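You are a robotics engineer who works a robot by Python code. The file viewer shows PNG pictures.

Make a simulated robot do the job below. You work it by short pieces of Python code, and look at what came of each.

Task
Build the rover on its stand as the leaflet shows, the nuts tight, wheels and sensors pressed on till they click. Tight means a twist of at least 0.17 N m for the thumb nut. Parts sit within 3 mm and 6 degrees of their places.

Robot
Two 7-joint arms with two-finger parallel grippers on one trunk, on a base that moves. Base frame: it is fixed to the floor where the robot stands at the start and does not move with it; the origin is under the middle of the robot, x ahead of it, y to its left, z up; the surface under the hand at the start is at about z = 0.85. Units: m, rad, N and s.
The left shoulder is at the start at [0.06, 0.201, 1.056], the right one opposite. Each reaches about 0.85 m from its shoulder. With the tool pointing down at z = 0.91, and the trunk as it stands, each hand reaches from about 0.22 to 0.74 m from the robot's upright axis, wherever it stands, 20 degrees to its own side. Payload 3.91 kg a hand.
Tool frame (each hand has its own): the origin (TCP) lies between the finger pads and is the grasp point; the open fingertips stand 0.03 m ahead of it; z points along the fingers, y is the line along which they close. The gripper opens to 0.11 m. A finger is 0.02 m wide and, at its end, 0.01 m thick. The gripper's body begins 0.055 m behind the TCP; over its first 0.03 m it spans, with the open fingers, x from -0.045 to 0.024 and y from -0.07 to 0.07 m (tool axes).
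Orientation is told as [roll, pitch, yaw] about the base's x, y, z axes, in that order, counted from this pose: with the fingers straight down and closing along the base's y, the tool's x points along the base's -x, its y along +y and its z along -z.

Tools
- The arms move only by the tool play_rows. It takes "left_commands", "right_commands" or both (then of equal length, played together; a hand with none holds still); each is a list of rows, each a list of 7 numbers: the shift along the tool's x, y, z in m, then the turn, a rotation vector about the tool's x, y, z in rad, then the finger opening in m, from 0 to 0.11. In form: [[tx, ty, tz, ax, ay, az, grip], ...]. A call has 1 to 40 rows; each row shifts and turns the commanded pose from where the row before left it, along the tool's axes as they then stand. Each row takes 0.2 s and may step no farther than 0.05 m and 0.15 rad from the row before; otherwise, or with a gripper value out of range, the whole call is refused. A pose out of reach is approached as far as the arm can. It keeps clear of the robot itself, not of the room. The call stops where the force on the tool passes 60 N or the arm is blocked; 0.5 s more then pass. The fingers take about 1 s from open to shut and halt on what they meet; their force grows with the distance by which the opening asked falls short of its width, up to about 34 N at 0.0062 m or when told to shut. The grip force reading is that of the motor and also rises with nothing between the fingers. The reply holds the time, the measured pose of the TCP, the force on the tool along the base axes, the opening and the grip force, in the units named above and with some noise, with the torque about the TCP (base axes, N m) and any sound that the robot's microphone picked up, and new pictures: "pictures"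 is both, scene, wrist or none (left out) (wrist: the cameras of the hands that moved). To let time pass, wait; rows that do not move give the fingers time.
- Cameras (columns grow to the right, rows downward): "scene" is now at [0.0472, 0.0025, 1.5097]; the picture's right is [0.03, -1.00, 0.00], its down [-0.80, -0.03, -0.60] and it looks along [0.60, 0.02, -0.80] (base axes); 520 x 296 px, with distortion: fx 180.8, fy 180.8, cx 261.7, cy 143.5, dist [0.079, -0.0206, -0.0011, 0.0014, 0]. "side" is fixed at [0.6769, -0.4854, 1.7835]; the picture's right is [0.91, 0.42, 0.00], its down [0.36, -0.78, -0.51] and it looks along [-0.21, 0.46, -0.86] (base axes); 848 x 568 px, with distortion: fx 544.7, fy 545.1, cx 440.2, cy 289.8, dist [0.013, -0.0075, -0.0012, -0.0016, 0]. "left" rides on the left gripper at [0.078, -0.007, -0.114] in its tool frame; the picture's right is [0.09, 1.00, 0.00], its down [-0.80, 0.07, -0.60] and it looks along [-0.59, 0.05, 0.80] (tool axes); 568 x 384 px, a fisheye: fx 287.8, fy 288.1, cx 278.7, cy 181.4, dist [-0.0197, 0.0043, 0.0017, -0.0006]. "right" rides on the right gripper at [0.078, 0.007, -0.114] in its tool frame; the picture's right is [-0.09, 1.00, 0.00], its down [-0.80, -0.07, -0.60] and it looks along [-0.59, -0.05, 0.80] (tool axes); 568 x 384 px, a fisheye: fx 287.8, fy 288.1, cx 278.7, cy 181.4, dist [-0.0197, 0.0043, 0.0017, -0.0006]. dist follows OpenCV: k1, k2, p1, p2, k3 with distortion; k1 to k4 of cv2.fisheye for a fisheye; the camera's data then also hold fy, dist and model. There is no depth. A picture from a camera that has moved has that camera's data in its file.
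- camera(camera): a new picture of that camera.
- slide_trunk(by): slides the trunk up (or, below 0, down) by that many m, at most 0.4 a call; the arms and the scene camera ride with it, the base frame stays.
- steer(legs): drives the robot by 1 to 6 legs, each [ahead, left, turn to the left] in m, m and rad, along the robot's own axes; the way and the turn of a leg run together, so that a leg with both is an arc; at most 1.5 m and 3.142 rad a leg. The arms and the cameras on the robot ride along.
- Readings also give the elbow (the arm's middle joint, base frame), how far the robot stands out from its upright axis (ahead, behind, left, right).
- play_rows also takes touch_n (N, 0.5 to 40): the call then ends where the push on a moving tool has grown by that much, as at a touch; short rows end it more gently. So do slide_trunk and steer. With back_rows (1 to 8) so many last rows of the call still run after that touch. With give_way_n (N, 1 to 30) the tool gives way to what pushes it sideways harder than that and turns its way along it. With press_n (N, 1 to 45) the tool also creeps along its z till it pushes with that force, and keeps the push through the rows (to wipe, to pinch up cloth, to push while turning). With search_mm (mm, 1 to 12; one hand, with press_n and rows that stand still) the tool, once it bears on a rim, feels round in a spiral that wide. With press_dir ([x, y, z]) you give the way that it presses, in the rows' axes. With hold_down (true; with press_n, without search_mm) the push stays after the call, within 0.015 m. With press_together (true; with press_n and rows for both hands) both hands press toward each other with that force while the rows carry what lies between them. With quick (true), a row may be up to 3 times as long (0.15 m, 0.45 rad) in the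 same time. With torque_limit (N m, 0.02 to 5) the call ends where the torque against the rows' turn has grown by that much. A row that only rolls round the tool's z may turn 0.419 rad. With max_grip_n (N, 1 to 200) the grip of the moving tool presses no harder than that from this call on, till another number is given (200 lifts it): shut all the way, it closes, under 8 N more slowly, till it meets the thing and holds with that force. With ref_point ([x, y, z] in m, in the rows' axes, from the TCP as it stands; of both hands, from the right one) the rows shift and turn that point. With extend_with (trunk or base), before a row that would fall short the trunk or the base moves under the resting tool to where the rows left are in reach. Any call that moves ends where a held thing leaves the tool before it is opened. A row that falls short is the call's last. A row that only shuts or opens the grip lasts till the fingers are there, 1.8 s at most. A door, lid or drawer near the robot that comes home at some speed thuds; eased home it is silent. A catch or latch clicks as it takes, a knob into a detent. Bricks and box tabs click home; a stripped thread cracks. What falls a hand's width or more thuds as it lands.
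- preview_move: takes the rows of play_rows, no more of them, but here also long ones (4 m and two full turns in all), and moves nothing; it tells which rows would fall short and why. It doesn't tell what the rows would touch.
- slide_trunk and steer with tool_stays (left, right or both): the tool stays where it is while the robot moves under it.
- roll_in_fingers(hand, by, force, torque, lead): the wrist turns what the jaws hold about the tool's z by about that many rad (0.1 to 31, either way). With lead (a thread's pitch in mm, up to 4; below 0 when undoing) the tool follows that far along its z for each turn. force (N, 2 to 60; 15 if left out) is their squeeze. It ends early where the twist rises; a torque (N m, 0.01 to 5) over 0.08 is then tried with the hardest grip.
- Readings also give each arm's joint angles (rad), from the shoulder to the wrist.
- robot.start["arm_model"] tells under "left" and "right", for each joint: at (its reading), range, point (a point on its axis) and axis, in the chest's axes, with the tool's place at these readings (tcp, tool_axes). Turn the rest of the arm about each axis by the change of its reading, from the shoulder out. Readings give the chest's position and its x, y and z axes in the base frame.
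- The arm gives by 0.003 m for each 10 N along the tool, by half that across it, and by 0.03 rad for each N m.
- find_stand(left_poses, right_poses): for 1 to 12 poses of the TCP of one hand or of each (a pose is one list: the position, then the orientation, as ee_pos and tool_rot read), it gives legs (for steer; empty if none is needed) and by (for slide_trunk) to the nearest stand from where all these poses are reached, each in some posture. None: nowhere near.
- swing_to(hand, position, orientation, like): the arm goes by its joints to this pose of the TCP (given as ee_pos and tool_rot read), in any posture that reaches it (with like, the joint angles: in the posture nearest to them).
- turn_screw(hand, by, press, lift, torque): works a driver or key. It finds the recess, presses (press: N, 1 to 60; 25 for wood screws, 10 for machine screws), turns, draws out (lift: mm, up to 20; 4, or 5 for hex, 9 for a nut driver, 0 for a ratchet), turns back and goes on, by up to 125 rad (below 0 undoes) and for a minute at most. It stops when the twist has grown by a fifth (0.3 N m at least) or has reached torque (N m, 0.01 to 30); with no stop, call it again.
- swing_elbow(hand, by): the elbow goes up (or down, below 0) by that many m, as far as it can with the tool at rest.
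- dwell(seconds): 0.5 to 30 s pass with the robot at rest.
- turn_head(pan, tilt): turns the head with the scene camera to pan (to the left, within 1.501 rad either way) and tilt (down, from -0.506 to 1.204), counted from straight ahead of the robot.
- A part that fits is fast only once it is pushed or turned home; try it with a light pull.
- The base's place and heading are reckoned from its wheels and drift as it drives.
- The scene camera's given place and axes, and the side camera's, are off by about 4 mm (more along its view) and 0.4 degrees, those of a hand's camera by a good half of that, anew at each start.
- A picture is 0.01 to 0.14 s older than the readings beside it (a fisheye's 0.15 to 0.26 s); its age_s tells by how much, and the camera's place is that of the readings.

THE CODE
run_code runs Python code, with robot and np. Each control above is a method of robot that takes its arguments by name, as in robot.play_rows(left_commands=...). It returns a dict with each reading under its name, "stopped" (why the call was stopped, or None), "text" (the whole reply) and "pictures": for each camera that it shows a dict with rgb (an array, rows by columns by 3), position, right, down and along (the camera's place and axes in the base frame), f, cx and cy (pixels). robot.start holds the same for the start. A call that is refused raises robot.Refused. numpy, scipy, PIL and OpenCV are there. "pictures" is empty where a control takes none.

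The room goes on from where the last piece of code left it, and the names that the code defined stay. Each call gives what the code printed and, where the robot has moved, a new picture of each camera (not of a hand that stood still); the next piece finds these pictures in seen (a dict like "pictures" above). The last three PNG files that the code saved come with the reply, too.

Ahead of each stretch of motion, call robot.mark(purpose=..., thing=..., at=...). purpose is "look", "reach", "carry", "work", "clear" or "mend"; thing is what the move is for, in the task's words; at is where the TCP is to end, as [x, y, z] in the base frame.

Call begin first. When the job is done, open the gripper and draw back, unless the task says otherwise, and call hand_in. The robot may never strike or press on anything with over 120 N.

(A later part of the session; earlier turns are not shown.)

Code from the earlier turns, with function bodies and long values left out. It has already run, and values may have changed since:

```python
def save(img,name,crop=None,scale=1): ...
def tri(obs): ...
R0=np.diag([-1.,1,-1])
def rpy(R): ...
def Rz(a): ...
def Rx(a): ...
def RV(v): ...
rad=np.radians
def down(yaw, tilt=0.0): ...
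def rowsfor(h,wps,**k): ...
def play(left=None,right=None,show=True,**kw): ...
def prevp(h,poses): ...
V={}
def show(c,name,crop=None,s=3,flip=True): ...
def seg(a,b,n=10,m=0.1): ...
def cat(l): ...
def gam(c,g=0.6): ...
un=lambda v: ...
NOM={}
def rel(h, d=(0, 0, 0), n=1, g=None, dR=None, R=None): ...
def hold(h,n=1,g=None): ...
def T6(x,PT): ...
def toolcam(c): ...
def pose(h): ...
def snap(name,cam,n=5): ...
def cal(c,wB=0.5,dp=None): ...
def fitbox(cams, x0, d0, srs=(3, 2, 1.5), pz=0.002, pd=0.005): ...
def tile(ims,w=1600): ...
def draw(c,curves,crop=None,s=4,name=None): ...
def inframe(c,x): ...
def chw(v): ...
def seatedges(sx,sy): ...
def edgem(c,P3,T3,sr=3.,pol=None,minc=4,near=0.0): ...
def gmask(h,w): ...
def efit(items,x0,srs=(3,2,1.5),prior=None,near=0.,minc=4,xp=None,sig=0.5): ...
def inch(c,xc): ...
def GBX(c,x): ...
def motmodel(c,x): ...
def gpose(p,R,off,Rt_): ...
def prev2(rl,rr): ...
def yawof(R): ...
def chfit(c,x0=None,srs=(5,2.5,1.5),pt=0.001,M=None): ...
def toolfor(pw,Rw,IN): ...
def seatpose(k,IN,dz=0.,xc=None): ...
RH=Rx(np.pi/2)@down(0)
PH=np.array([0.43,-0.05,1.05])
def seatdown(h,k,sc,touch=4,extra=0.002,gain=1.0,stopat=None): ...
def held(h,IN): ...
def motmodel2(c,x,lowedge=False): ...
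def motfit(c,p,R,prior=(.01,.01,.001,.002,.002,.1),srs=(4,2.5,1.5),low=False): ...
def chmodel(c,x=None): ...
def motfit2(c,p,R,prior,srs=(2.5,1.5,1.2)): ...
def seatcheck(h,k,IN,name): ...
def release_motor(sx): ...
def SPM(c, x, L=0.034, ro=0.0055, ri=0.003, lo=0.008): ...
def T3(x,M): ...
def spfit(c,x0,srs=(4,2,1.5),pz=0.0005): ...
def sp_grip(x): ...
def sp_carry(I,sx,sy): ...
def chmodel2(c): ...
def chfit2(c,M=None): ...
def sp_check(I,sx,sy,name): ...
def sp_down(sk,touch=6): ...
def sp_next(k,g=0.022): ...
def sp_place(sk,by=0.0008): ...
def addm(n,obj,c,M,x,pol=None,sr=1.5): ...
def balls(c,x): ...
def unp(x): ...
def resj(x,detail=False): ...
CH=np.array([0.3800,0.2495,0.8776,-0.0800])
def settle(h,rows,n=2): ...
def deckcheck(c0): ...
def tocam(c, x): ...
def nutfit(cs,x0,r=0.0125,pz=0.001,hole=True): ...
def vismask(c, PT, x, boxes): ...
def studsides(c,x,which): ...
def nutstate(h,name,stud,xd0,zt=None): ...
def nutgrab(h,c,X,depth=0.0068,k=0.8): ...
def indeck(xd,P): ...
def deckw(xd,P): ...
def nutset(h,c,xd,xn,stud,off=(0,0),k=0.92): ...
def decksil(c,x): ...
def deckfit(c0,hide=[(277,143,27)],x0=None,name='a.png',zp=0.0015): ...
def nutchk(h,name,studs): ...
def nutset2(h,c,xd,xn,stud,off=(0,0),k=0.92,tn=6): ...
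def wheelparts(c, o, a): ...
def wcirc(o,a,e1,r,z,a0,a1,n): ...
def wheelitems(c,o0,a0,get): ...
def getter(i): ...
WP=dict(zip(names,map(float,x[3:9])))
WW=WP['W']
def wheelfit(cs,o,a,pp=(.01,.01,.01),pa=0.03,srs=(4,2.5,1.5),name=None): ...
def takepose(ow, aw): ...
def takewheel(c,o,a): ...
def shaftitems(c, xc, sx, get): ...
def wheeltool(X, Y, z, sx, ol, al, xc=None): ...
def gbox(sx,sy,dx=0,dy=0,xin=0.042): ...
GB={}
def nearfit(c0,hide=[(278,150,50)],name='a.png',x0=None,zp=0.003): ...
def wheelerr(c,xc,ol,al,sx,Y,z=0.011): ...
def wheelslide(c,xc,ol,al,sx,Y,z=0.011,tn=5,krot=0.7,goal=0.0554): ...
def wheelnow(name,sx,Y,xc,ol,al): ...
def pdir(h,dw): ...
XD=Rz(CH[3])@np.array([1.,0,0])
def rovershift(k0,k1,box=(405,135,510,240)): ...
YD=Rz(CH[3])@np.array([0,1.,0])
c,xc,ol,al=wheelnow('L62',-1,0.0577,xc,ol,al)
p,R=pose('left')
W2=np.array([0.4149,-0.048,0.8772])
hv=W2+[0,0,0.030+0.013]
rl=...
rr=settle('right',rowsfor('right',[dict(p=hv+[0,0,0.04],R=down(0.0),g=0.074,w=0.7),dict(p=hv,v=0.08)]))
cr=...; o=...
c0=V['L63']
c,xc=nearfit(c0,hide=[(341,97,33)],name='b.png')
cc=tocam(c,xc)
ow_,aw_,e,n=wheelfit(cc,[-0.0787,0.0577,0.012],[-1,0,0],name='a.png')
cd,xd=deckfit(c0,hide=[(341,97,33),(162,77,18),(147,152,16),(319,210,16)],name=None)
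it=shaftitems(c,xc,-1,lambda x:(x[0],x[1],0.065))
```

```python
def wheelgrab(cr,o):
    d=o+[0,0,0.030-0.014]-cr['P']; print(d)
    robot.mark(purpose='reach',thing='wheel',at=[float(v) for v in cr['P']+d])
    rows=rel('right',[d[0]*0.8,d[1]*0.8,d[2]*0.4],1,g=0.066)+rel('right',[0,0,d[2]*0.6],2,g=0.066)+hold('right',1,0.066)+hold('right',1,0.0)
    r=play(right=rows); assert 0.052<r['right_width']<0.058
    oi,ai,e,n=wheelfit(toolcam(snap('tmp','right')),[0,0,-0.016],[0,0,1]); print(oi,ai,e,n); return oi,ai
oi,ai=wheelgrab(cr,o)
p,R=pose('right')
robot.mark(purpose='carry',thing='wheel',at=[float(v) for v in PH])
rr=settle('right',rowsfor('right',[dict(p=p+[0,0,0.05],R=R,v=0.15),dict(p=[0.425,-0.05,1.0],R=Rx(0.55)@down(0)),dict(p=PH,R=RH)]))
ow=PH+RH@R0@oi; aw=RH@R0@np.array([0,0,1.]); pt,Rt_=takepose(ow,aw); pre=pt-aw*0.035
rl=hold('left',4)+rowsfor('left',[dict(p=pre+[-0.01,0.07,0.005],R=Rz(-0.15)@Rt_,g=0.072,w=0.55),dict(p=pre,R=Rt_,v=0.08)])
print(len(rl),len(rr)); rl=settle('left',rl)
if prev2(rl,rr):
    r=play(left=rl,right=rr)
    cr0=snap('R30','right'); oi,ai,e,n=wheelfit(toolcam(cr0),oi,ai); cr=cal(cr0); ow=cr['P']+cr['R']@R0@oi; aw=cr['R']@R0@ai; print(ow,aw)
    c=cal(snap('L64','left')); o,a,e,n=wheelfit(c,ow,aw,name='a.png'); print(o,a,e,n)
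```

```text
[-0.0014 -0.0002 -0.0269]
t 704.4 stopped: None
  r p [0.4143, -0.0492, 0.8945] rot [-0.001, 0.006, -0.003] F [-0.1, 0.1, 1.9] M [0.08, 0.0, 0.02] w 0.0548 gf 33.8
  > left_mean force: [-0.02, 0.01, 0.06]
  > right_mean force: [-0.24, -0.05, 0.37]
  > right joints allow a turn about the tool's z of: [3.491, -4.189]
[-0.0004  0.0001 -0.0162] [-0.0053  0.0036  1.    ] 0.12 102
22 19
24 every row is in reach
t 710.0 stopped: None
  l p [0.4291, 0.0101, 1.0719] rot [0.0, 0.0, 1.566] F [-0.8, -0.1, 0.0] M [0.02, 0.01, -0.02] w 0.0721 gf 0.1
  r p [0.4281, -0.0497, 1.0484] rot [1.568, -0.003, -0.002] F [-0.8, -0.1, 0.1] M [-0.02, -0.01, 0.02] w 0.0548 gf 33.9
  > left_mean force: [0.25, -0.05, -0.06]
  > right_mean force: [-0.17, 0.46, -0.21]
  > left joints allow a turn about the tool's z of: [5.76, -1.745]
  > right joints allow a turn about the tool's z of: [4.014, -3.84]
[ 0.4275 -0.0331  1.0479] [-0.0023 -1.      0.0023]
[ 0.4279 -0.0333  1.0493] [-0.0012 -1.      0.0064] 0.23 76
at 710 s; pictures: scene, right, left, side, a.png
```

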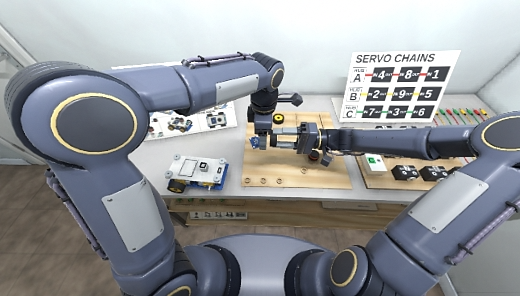

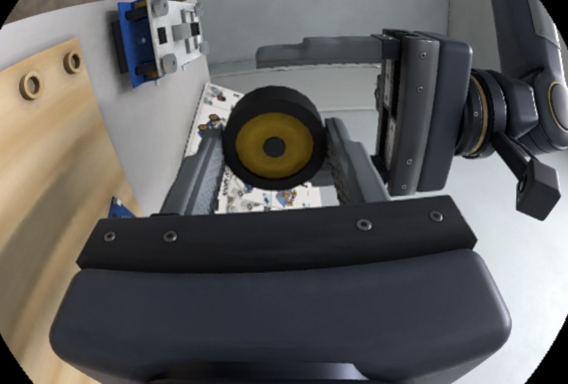

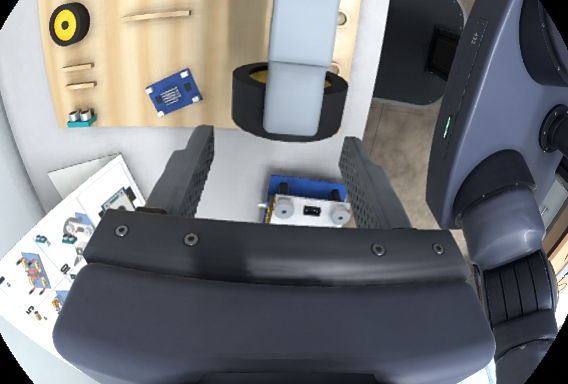

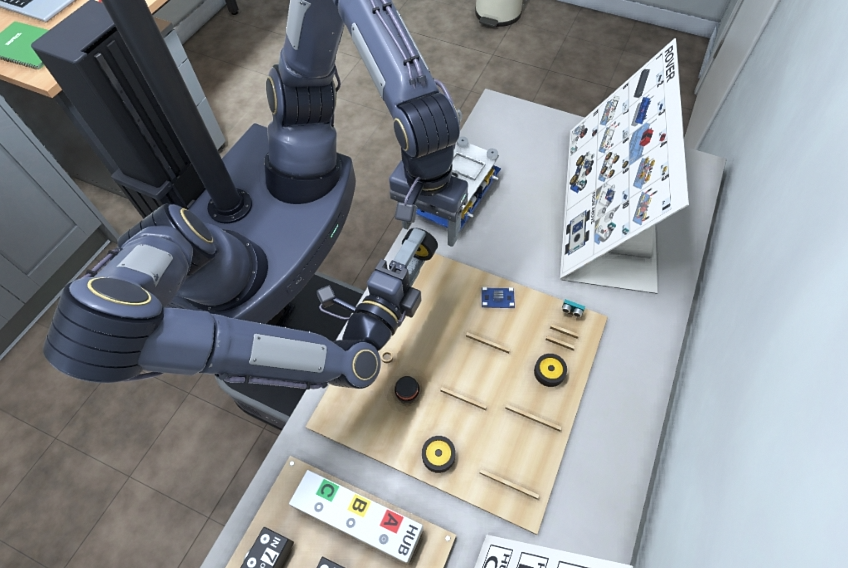

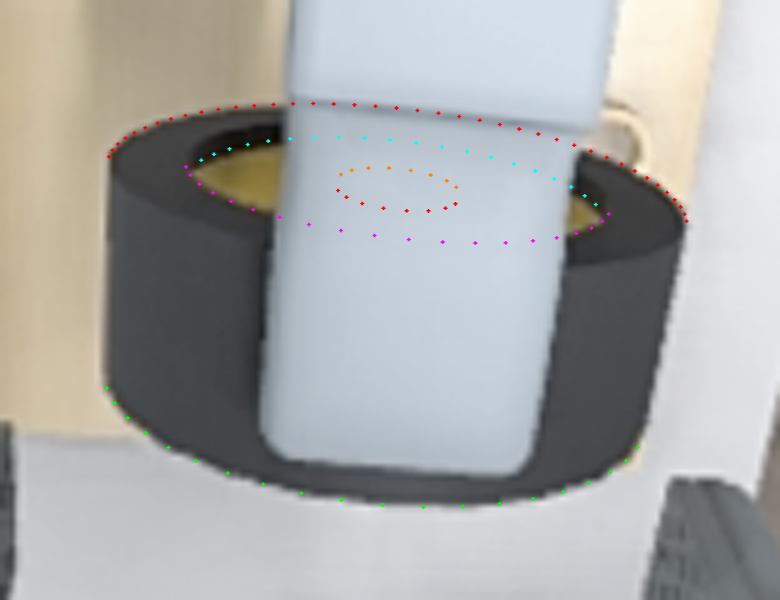

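```python
robot.mark(purpose='reach',thing='wheel',at=[float(v) for v in takepose(o,aw)[0]])
takewheel(c,o,un(a+aw))
tl=toolcam(snap('L65','left'))
ol,al,e,n=wheelfit(tl,[-0.0095,0,-0.020],[-1,0,0]); print(ol,al,e,n)
p,R=pose('left'); Rn=down(CH[3]); inner=ol+[WW,0,0]
hv=chw([-0.072,-0.0575,0.0125])-Rz(CH[3])@inner; print(hv)
robot.mark(purpose='carry',thing='wheel',at=[float(v) for v in hv+[0.015,0,0]])
wps=[dict(p=p+[0,0.045,0],R=R,v=0.12),dict(p=[0.335,0.11,1.03],R=down(0.6),w=0.7),dict(p=hv+[-0.010,-0.01,0.06],R=Rn,w=0.7),dict(p=hv+[-0.005,0,0.008],v=0.12),dict(p=hv,v=0.04)]
rows=settle('left',rowsfor('left',wps)); t=robot.preview_move(left_commands=rows)['text']; print(len(rows),t)
if 'short' not in t:
    r=play(left=rows)
    c0=snap('L66','left'); ol,al,e,n=wheelfit(toolcam(c0),ol,al,name='b.png'); print(ol,al,e,n)
    c,xc=nearfit(c0,hide=[(278,150,50),(400,185,45)])
    wheelerr(c,xc,ol,al,-1,-0.058)
```

```text
[-0.0021 -0.0346 -0.0024] [-0.0049 -0.0004  0.0031]
t 712.2 stopped: None
  l p [0.4275, -0.0257, 1.0707] rot [0.002, 0.006, 1.573] F [-0.6, 0.9, -0.3] M [-0.04, -0.02, -0.02] w 0.0538 gf 34.3
  > left_mean force: [-0.29, 0.0, 0.56]
  > right_mean force: [0.41, 0.26, -0.63]
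  > left joints allow a turn about the tool's z of: [5.934, -1.571]
t 713.0 stopped: None
  r p [0.4286, -0.0501, 1.0485] rot [1.57, -0.001, 0.001] F [0.1, 0.0, 1.2] M [0.02, -0.01, -0.02] w 0.0738 gf 0.0
  > left_mean force: [-0.12, 0.03, -0.08]
  > right_mean force: [0.36, -0.19, 0.22]
  > right joints allow a turn about the tool's z of: [4.014, -3.84]
[-0.0077  0.0001 -0.0205] [-0.9999  0.0109  0.001 ] 0.16 36
[0.29   0.1989 0.9106]
22 every row is in reach
t 717.5 stopped: None
  l p [0.2912, 0.1981, 0.9073] rot [0.003, -0.002, -0.079] F [0.1, -0.2, 0.4] M [-0.01, 0.0, 0.0] w 0.0538 gf 34.2
  > left_mean force: [0.2, 0.33, -0.6]
  > right_mean force: [-0.01, -0.19, 0.29]
  > left joints allow a turn about the tool's z of: [3.665, -4.189]
[-0.0079 -0.     -0.0202] [-1.      0.0039 -0.0088] 0.24 103
chassis [ 0.3831  0.2499  0.8762 -0.0001  0.     -0.0794] 0.15 15
inner face centre - shaft tip [-0.0087 -0.0006 -0.    ] axis [-0.9999  0.003  -0.011 ]
at 718 s; pictures: scene, right, left, side, b.png, a.png
```

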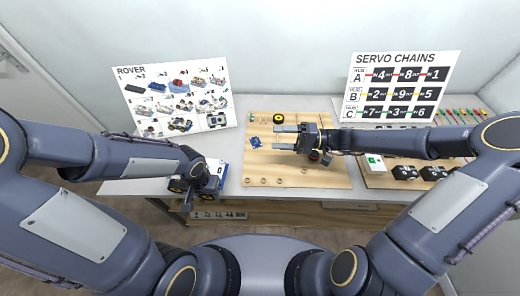

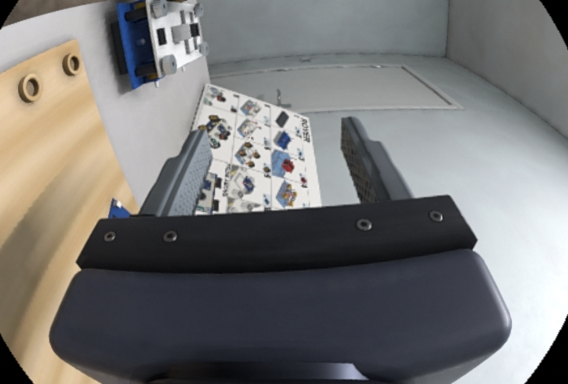

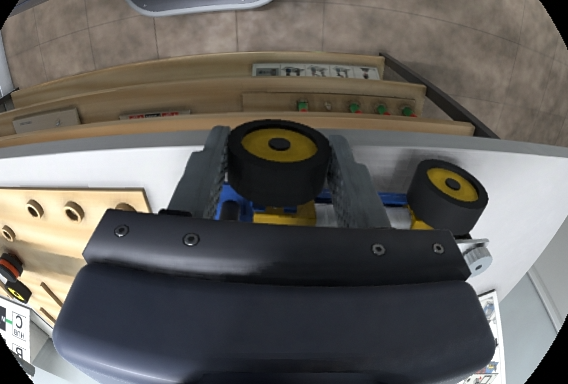

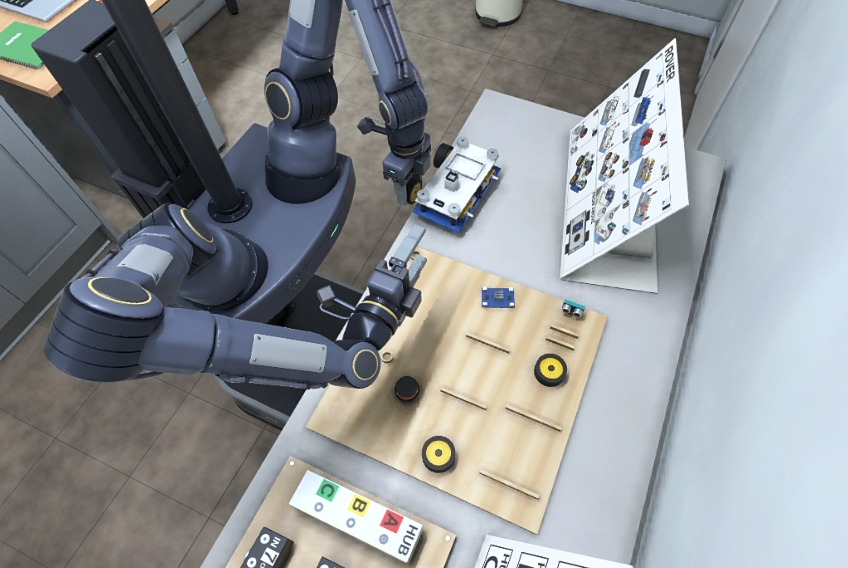

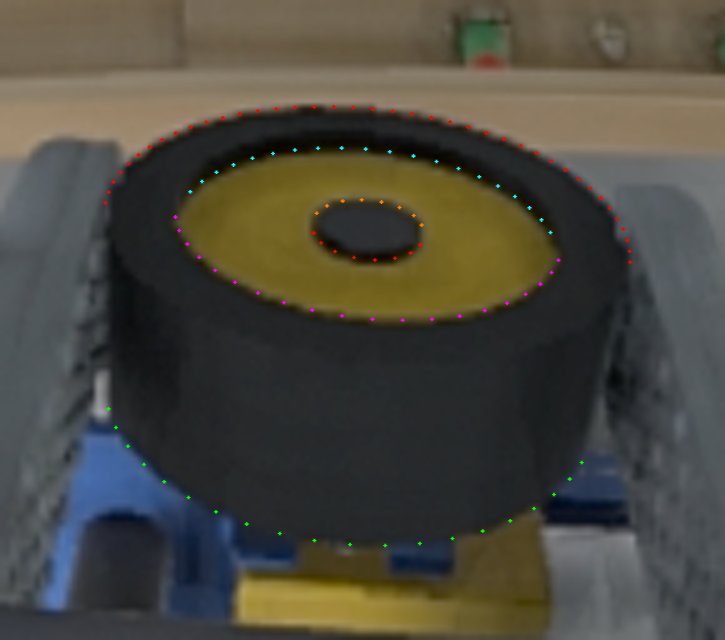

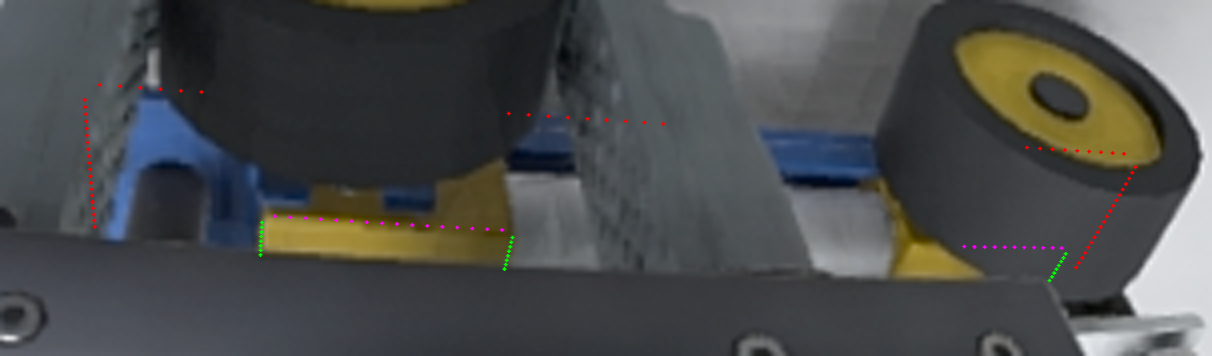

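```python
WM={(-1,1):(ow_.copy(),aw_.copy())}
def nearfit2(c0,x0=None,name='a.png',hide=[(278,150,52),(448,195,41)]):
    c=cal(c0); x=np.array([*CH[:3],0,0,-0.0795])+[0.001,0.001,0,0,0,0] if x0 is None else x0
    B=cat([seg([-0.055,-0.1,-0.003],[-0.055,0.03,-0.003],130,0.01),seg([-0.055,-0.1,0],[-0.025,-0.1,0],20,0.03)])
    Ye=gbox(-1,-1,*GB[(-1,-1)])[0]; Yl=gbox(-1,-1,*GB[(-1,-1)])[1]
    B,Ye,Yl=[vismask(c,m,x,hide) for m in(B,Ye,Yl)]
    o_,a_=WM[(-1,1)]; get=lambda x:(RV(x[3:])@o_+x[:3],RV(x[3:])@a_,WP)
    wi=wheelitems(c,*get(x)[:2],get)
    pr=[.01,.01,.002,.001,.001,.002]; xp=x.copy()
    its=[(c,lambda x:T6(x,B),'blue'),(c,lambda x:T6(x,Ye),'yellow')]+wi
    x,e,n=efit(its,x,srs=(4,2),prior=pr); its.append((c,lambda x:T6(x,Yl),'lum'))
    x,e,n=efit(its,x,srs=(1.5,1.2),prior=pr,xp=xp); print('chassis',x,e,n)
    if name: draw(gam(c,0.7),[i[1](x) for i in its],None,None,name)
    return c,x
c,xc=nearfit2(c0); wheelerr(c,xc,ol,al,-1,-0.058);
print(wheelfit(c,chw(WM[(-1,1)][0]),-XD))
```

```text
chassis [ 0.382   0.2499  0.8772 -0.0002 -0.0002 -0.0797] 0.24 125
inner face centre - shaft tip [-0.0076 -0.0006 -0.0011] axis [-0.9999  0.0027 -0.0108]
(array([0.3078, 0.3138, 0.8892]), array([-0.9968,  0.0783, -0.0179]), 0.18, 106)
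at 718 s; pictures: a.png
```

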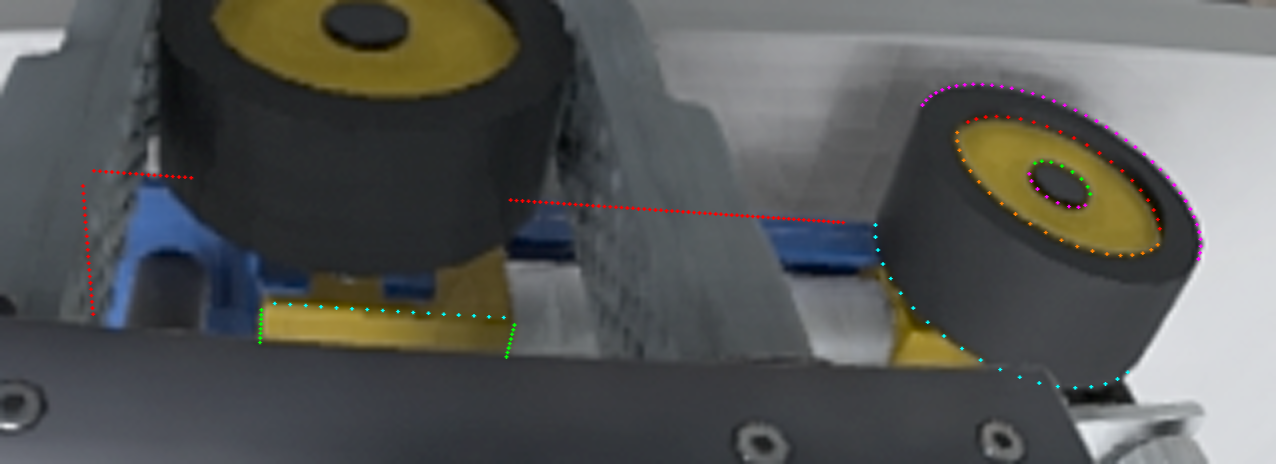

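```python
r=wheelslide(c,xc,ol,al,-1,-0.0579,z=0.0122,krot=0.25,goal=0.0565)
c0=snap('L67','left'); ol,al,e,n=wheelfit(toolcam(c0),ol,al,srs=(2.5,1.5)); print(ol,al,e,n)
c,xc=nearfit2(c0,x0=xc); wheelerr(c,xc,ol,al,-1,-0.058);
```

```text
err [-0.0076 -0.0007 -0.0023] w [0.     0.0027 0.0007]
t 720.1 stopped: None
  l p [0.3057, 0.1994, 0.9122] rot [-0.001, 0.003, -0.077] F [-2.4, -1.2, 0.3] M [-0.07, 0.08, 0.07] w 0.0538 gf 33.6
  > left_mean force: [-2.43, -0.7, 0.03]
  > right_mean force: [-0.26, 0.34, -0.23]
  > left joints allow a turn about the tool's z of: [3.665, -4.189]
  > heard: snap
[-0.008  -0.     -0.0202] [-1.      0.0035 -0.0093] 0.27 101
chassis [ 0.3807  0.2503  0.8783  0.0001 -0.0003 -0.0817] 0.2 125
inner face centre - shaft tip [0.0083 0.001  0.0021] axis [-1.     -0.0019 -0.0055]
at 720 s; pictures: scene, left, side, a.png
```

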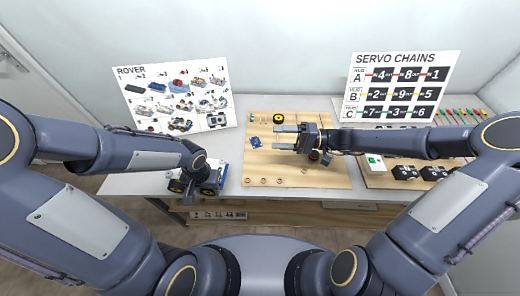

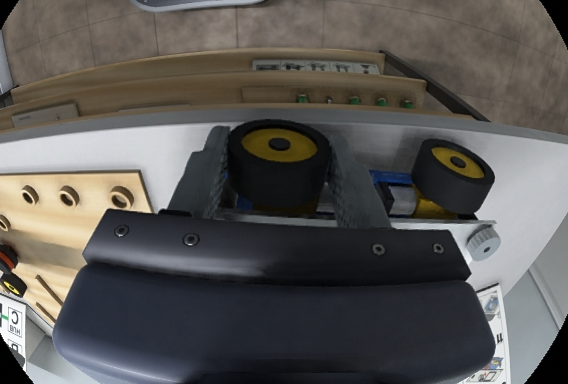

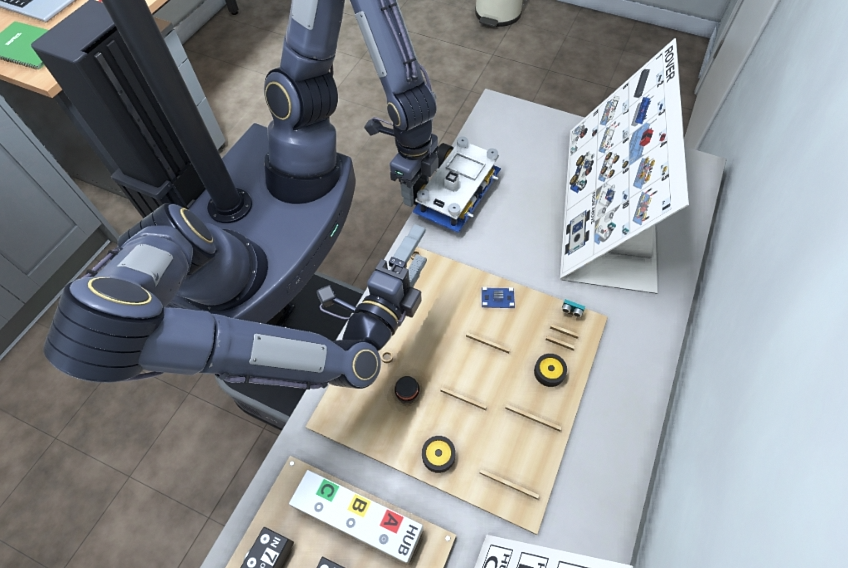

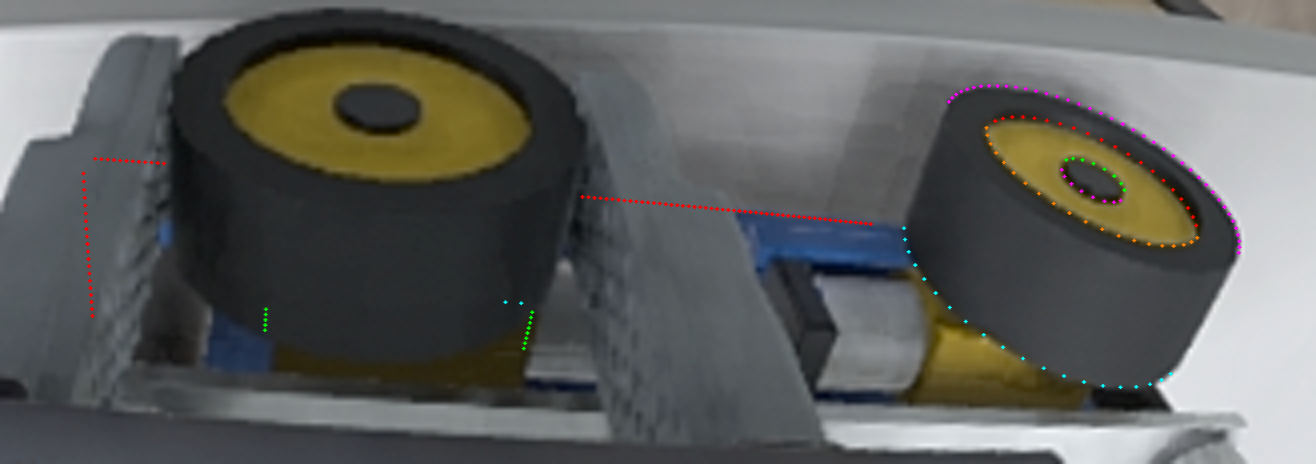

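```python
r=play(left=settle('left',rel('left',-XD*0.0028,3),3),touch_n=8)
c0=snap('L68','left'); c,xc=nearfit2(c0,x0=xc,name=None); wheelerr(c,xc,ol,al,-1,-0.058)
S=cal(snap('S12','side')); H=snap('H12','scene')
save(H['rgb'],'a.png',crop=(90,40,260,160),scale=8)
save(S['rgb'],'b.png',crop=(540,20,720,300),scale=4)
```

```text
t 721.5 stopped: None
  l p [0.3041, 0.1996, 0.9105] rot [0.001, -0.004, -0.075] F [1.2, -0.9, -0.1] M [0.01, 0.01, -0.02] w 0.0538 gf 33.4
  > left_mean force: [1.52, -0.67, -0.14]
  > right_mean force: [-0.31, 0.36, -0.08]
  > left joints allow a turn about the tool's z of: [3.665, -4.189]
chassis [ 0.3804  0.251   0.8774  0.0002 -0.0005 -0.0833] 0.23 129
inner face centre - shaft tip [0.0075 0.0007 0.0026] axis [-0.9999 -0.0032 -0.0125]
at 722 s; pictures: scene, side, a.png, b.png
```

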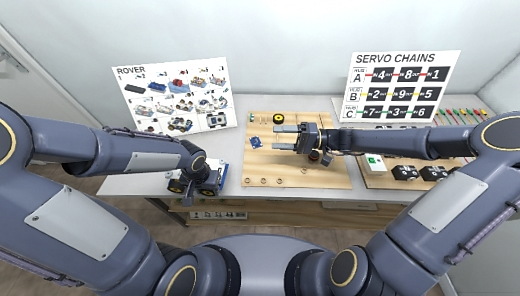

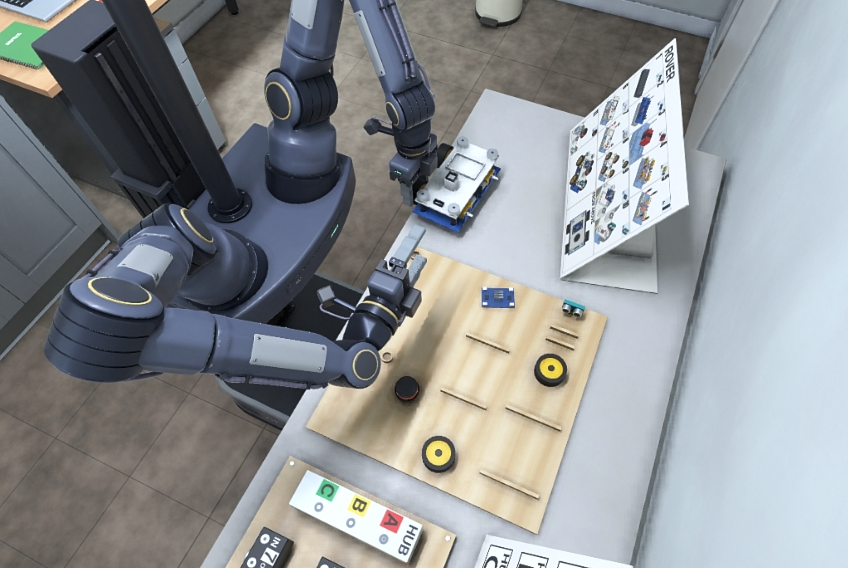

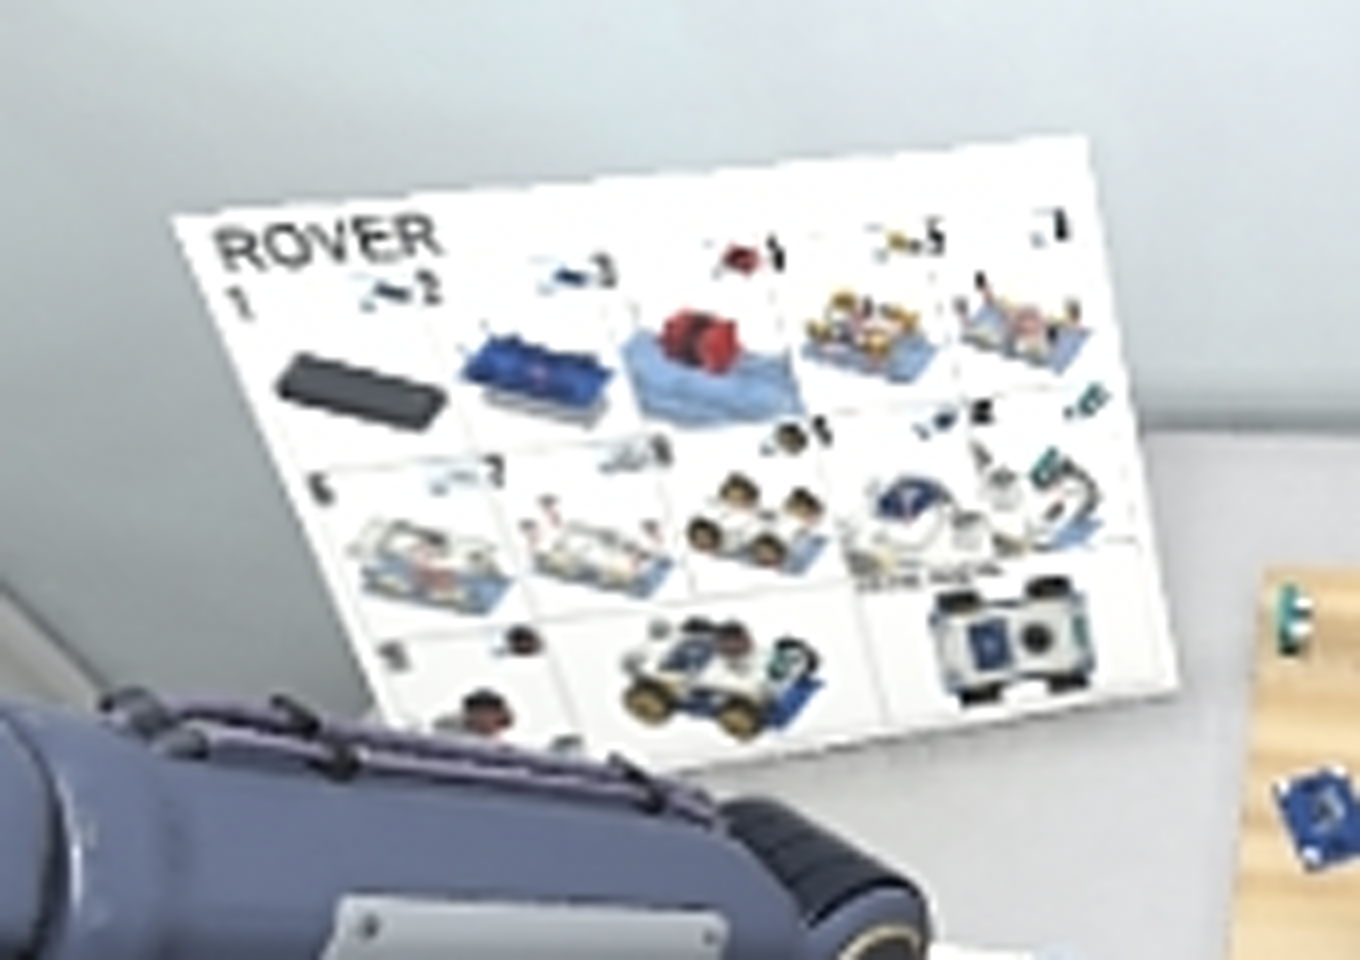

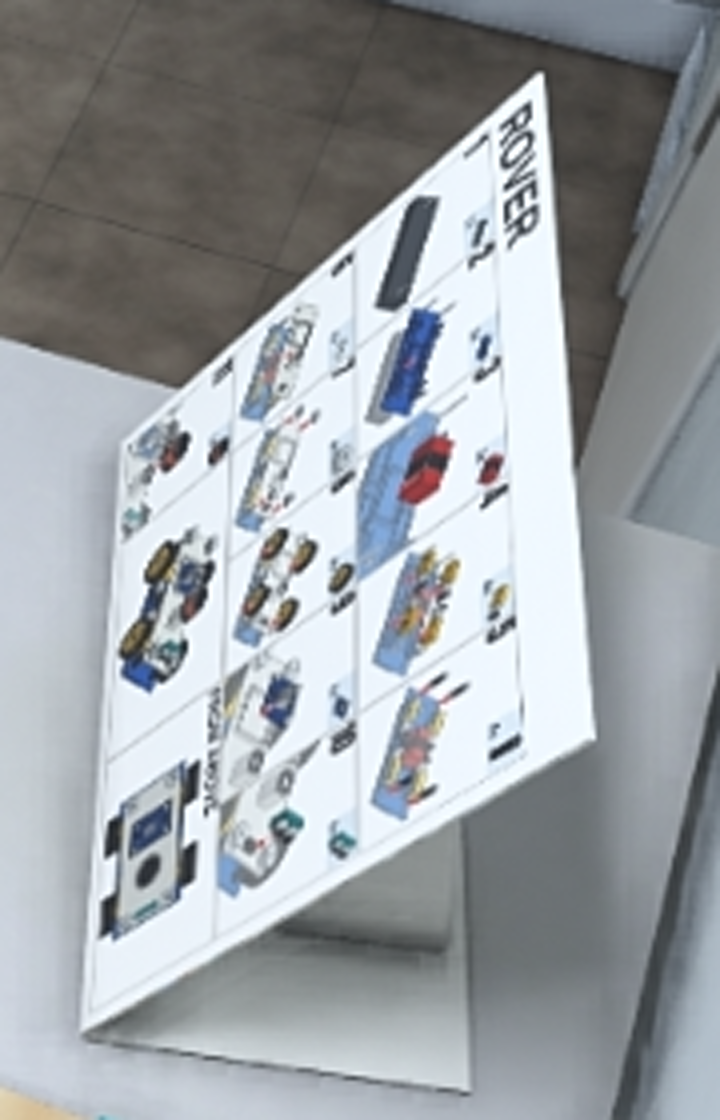

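```python
r=play(left=settle('left',rel('left',-XD*0.0015,2),3),touch_n=6)
c0=snap('L68','left'); c,xc=nearfit2(c0,x0=xc,name=None); wheelerr(c,xc,ol,al,-1,-0.058)
cs_={'TL':((90+170/8,40+215/8),(540+541/4,20+72/4)),'TR':((90+1086/8,40+135/8),(540+595/4,20+738/4)),'BR':((90+1180/8,40+690/8),(540+83/4,20+1030/4))}
LF={}
for k,(u1,u2) in cs_.items():
    X,res=tri([(H,np.array(u1)-0.5),(S,np.array(u2)-0.5)]); LF[k]=X; print(k,X,res)
nl=un(np.cross(LF['TL']-LF['TR'],LF['BR']-LF['TR'])); nl*=np.sign(-nl[0]); print(nl)
am=robot.start['arm_model']['left']
print(am)
```

```text
t 722.7 stopped: None
  l p [0.304, 0.1997, 0.9108] rot [0.0, -0.006, -0.079] F [5.8, -2.2, 0.9] M [-0.07, -0.06, 0.0] w 0.0538 gf 33.2
  > left_mean force: [5.24, -1.27, -0.03]
  > right_mean force: [0.17, 0.18, -0.06]
  > left joints allow a turn about the tool's z of: [3.665, -4.189]
chassis [ 0.3802  0.2503  0.8772  0.0006 -0.0006 -0.0861] 0.22 125
inner face centre - shaft tip [0.0077 0.001  0.0027] axis [-0.9999 -0.0034 -0.0144]
TL [0.6897 0.5905 1.1127] [array([0.5, 0.4]), array([ 0.4, -0.9])]
TR [0.8001 0.1802 1.1121] [array([-0.2, -0.2]), array([-0.3,  0.5])]
BR [0.6531 0.1449 0.8486] [array([-0.2, -0.2]), array([-0.5,  0.5])]
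[-0.8376 -0.226   0.4973]
{'at': [-0.37018, 0.16022, -0.00489, 1.44059, -0.3269, 1.6647, 0.35465], 'range': [[-2.25147, 2.25147], [-1.46608, 2.05949], [-2.56563, 2.56563], [0.03491, 2.6529], [-2.86234, 2.86234], [-2.00713, 2.00713], [-3.00197, 3.00197]], 'point': [[0.0587, 0.1462, -0.1509], [0.0585, 0.2014, 0.0003], [0.0734, 0.2302, 0.0964], [0.1083, 0.2975, 0.3205], [0.2015, 0.2629, 0.3301], [0.3996, 0.1896, 0.3503], [0.3997, 0.1896, 0.2803]], 'axis': [[-0.0013, 0.3429, 0.9394], [0.3622, 0.8758, -0.3191], [-0.1474, -0.2842, -0.9474], [0.3578, 0.8776, -0.319], [-0.9335, 0.3458, -0.0955], [0.3473, 0.9377, 0.0006], [-0.0019, 0.0, 1.0]], 'slides': [False, False, False, False, False, False, False], 'tcp': [0.3999, 0.1896, 0.1453], 'tool_axes': [[-1.0, 0.0, -0.0019], [0.0, 1.0, 0.0], [0.0019, 0.0, -1.0]]}
at 723 s; pictures: scene, side
```

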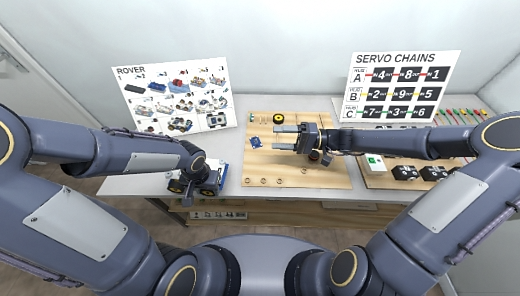

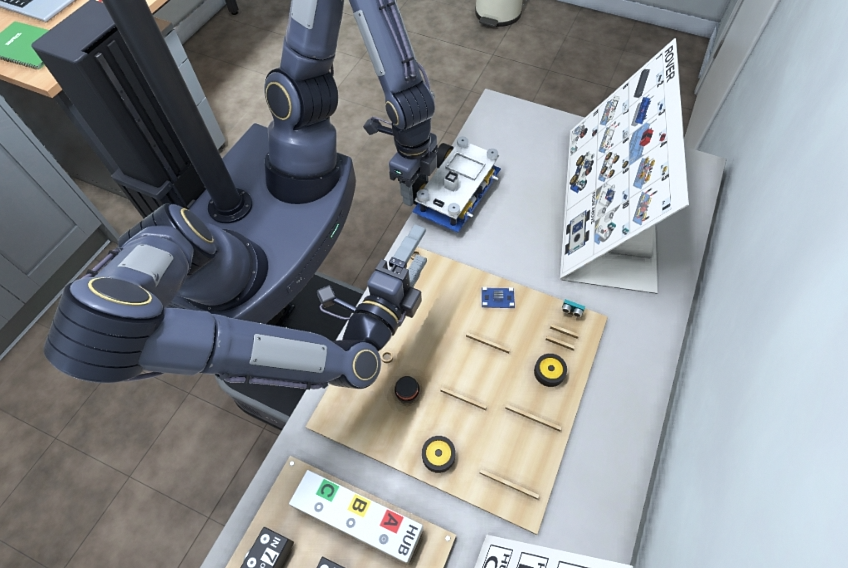

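```python
def tiltgrasp(W,yaw,back=0.):
    # W: centre of the wheel's top face
    R=down(yaw,rad(45)); tip=np.array(W)+Rz(yaw)@[0.007,0,-WW+0.0103]; return tip-R[:,2]*(0.030+back),R
W4=np.array([0.698,-0.0595,0.8772]); W3=np.array([0.579,-0.2785,0.8772])
g4,R4=tiltgrasp(W4,-0.1); g3,R3=tiltgrasp(W3,-0.3); print(g4,g3)
Rp=down(CH[3],rad(-45))
def tiltplace(X,Y,z=0.012): return chw([X+0.0103,Y,z-0.007])-Rp[:,2]*0.030
for P_,R_ in((g4,R4),(g3,R3),(tiltplace(0.074,0.058),Rp),(tiltplace(0.074,-0.058),Rp),(tiltplace(0.055,0.058),Rp),(tiltplace(0.055,-0.058),Rp)):
    wr=P_-R_[:,2]*0.205; cam=P_+R_@NOM['left'][0]
    print(P_,'wrist',wr,'leaflet %.3f'%(nl@(wr-LF['BR'])),'cam',cam,robot.find_stand(left_poses=[[*map(float,P_),*map(float,rpy(R_))]])['text'].replace('\n',' '))
p,R=pose('left')
prevp('left',[(p+[0,0,0.08],R),([0.5,0.05,1.03],down(-0.1,0.4)),(g4+[0,0,0.05],R4),(g4,R4),(g4+[0,0,0.08],R4),([0.52,0.2,1.02],down(-0.08,-0.2)),(tiltplace(0.08,0.058)+[0,0,0.07],Rp),(tiltplace(0.074,0.058),Rp),(tiltplace(0.055,0.058),Rp),(tiltplace(0.055,0.058)+[0,0,0.07],Rp),([0.52,0.0,1.03],down(-0.2,0)),(g3+[0,0,0.08],R3),(g3,R3),(g3+[0,0,0.08],R3),([0.52,0.0,1.03],down(-0.2,0)),(tiltplace(0.08,-0.058)+[0,0,0.07],Rp),(tiltplace(0.074,-0.058),Rp),(tiltplace(0.055,-0.058),Rp)]);
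show(V['R30'],'a.png',crop=(380,0,568,240),s=5)
```

```text
[ 0.6839 -0.0581  0.8873] [ 0.5654 -0.2743  0.8873]
[ 0.6839 -0.0581  0.8873] wrist [ 0.5396 -0.0436  1.0323] leaflet 0.229 cam [ 0.5481 -0.0515  0.9128] legs: [[0.0, -0.075, 0.0]] by: 0.0
[ 0.5654 -0.2743  0.8873] wrist [ 0.4269 -0.2315  1.0323] leaflet 0.366 cam [ 0.4337 -0.2409  0.9128] legs: [[0.075, -0.075, 0.0]] by: -0.2
[0.4898 0.2989 0.9038] wrist [0.6343 0.2873 1.0488] leaflet 0.083 cam [0.5146 0.2899 1.0396] legs: [[0.075, 0.0, 0.0]] by: 0.0
[0.4805 0.1833 0.9038] wrist [0.625  0.1717 1.0488] leaflet 0.117 cam [0.5054 0.1742 1.0396] legs: [[0.075, 0.0, 0.0]] by: 0.0
[0.4709 0.3004 0.9038] wrist [0.6154 0.2888 1.0488] leaflet 0.099 cam [0.4957 0.2914 1.0396] legs: [[0.075, 0.0, 0.0]] by: 0.0
[0.4616 0.1848 0.9038] wrist [0.6061 0.1732 1.0488] leaflet 0.133 cam [0.4864 0.1758 1.0396] legs: [[0.075, 0.0, 0.0]] by: 0.0
left left hand would fall short: row 12, 13, 14, 15 (row 12: the arm would meet the other arm; short by 0.121 m and 0.332 rad; another posture of the arm reaches the last pose; with extend_with the robot looks for a place from which the rows are in reach)
at 723 s; pictures: scene, side, a.png
```

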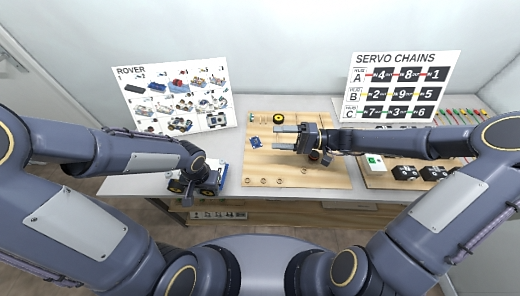

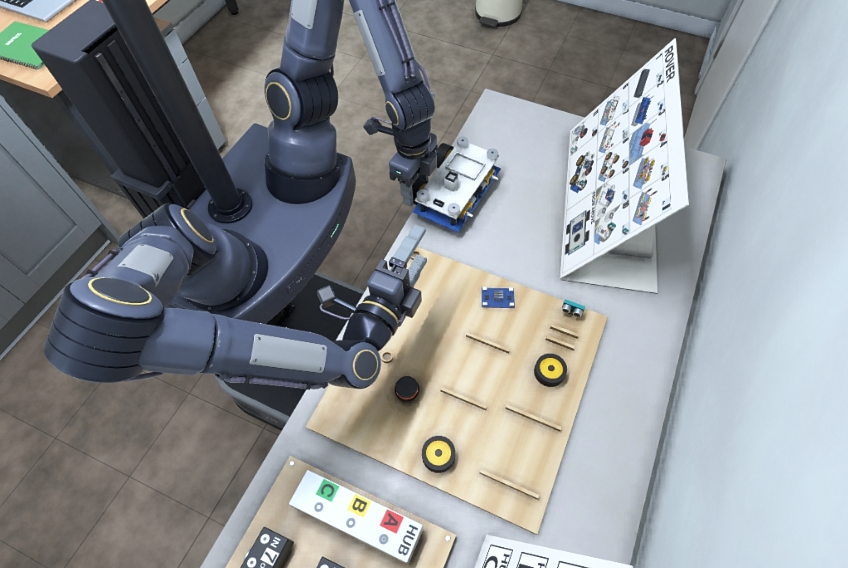

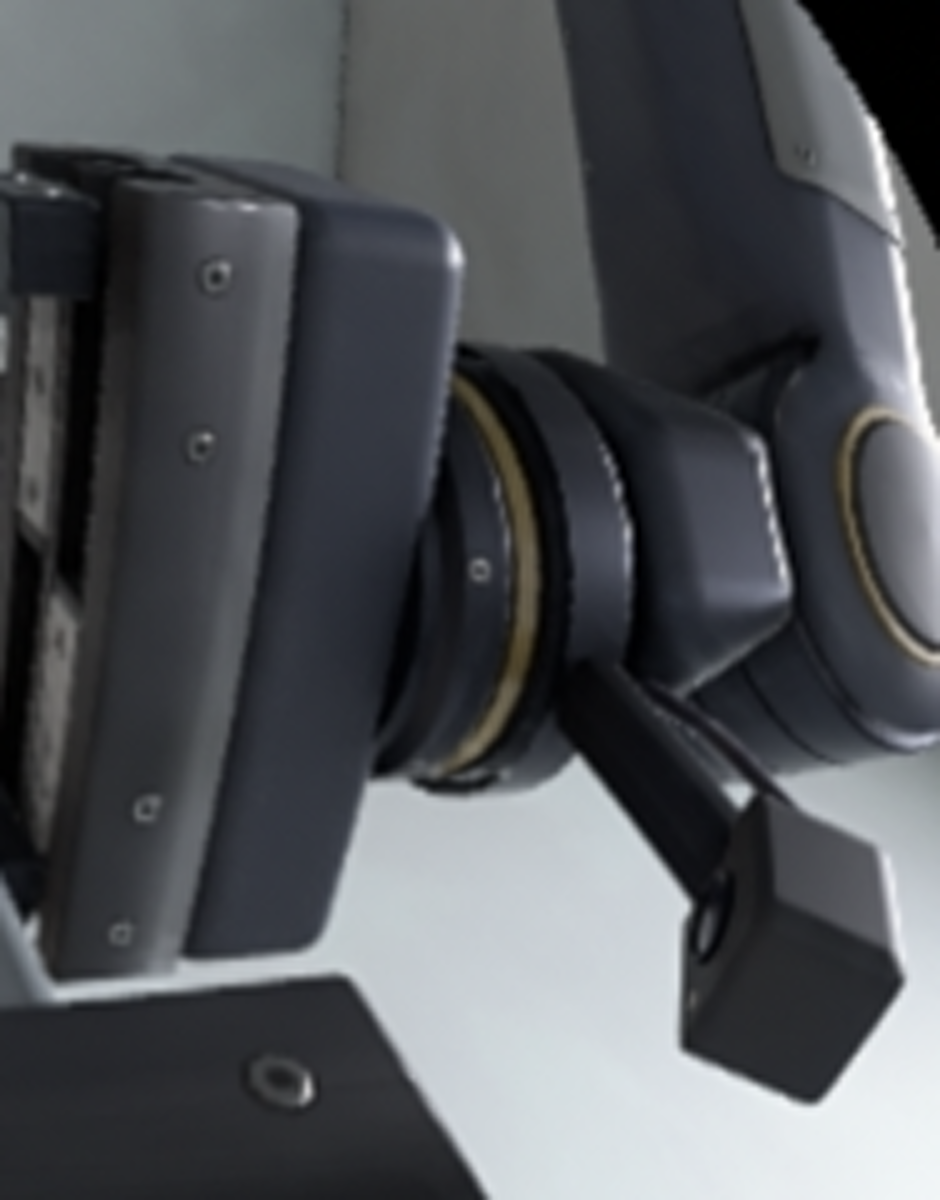

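```python
TA=rad(47)
def tiltgrasp(W,yaw,back=0.):
    R=down(yaw,TA); tip=np.array(W)+Rz(yaw)@[0.007,0,-WW+0.0107]; return tip-R[:,2]*(0.030+back),R
g4,R4=tiltgrasp(W4,-0.1); hv,_=tiltgrasp(W4,-0.1,0.025)
p,R=pose('left'); pr,Rr=pose('right')
robot.mark(purpose='clear',thing='wheel',at=[float(p[0]),float(p[1]),0.99])
r=play(left=hold('left',1,0.070))
robot.mark(purpose='reach',thing='wheel',at=[float(v) for v in g4])
rl=settle('left',rowsfor('left',[dict(p=p+[0,0,0.085],R=R,g=0.070,v=0.12),dict(p=[0.42,0.12,1.03],R=down(-0.09,0.2),g=0.074,v=0.15),dict(p=hv+[-0.05,0.02,0.06],R=R4),dict(p=hv-R4[:,2]*0.02,v=0.15),dict(p=hv,v=0.07)]))
rr=rowsfor('right',[dict(p=[0.44,-0.30,1.09],R=Rx(0.6)@down(0),g=0.06),dict(p=[0.45,-0.52,1.09],R=down(0.0))])
if prev2(rl,rr):
    r=play(left=rl,right=rr)
    c0=snap('L69','left'); c=cal(c0)
    o,a,e,n=wheelfit(c,W4,[0,0,1],pp=(.01,.01,.001),pa=0.001,srs=(6,3,1.5),name='a.png'); print(o,a,e,n)
    print(tiltgrasp(o,-0.1)[0]-c['P'])
```

```text
t 724.5 stopped: None
  l p [0.304, 0.1994, 0.9106] rot [0.0, -0.004, -0.078] F [-0.7, 1.0, -0.4] M [0.03, 0.01, -0.02] w 0.0695 gf 0.2
  > left_mean force: [0.57, 0.09, -0.25]
  > right_mean force: [-0.08, 0.1, -0.15]
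  > left joints allow a turn about the tool's z of: [3.665, -4.189]
23 every row is in reach
t 729.8 stopped: None
  l p [0.6631, -0.0583, 0.9029] rot [0.001, -0.817, -0.099] F [-0.3, 0.0, 0.1] M [0.04, -0.01, 0.01] w 0.0737 gf 0.1
  r p [0.4499, -0.5204, 1.09] rot [0.002, -0.005, 0.0] F [0.2, 0.0, -0.6] M [-0.01, -0.03, 0.03] w 0.0596 gf 0.1
  > left_mean force: [0.31, 0.05, -0.19]
  > right_mean force: [-0.08, 0.16, -0.06]
  > left joints allow a turn about the tool's z of: [4.538, -3.491]
  > right joints allow a turn about the tool's z of: [3.665, -2.618]
[ 0.6971 -0.0576  0.8779] [-0.0001 -0.      1.    ] 0.21 116
[ 0.0198  0.0011 -0.0156]
at 730 s; pictures: scene, right, left, side, a.png
```

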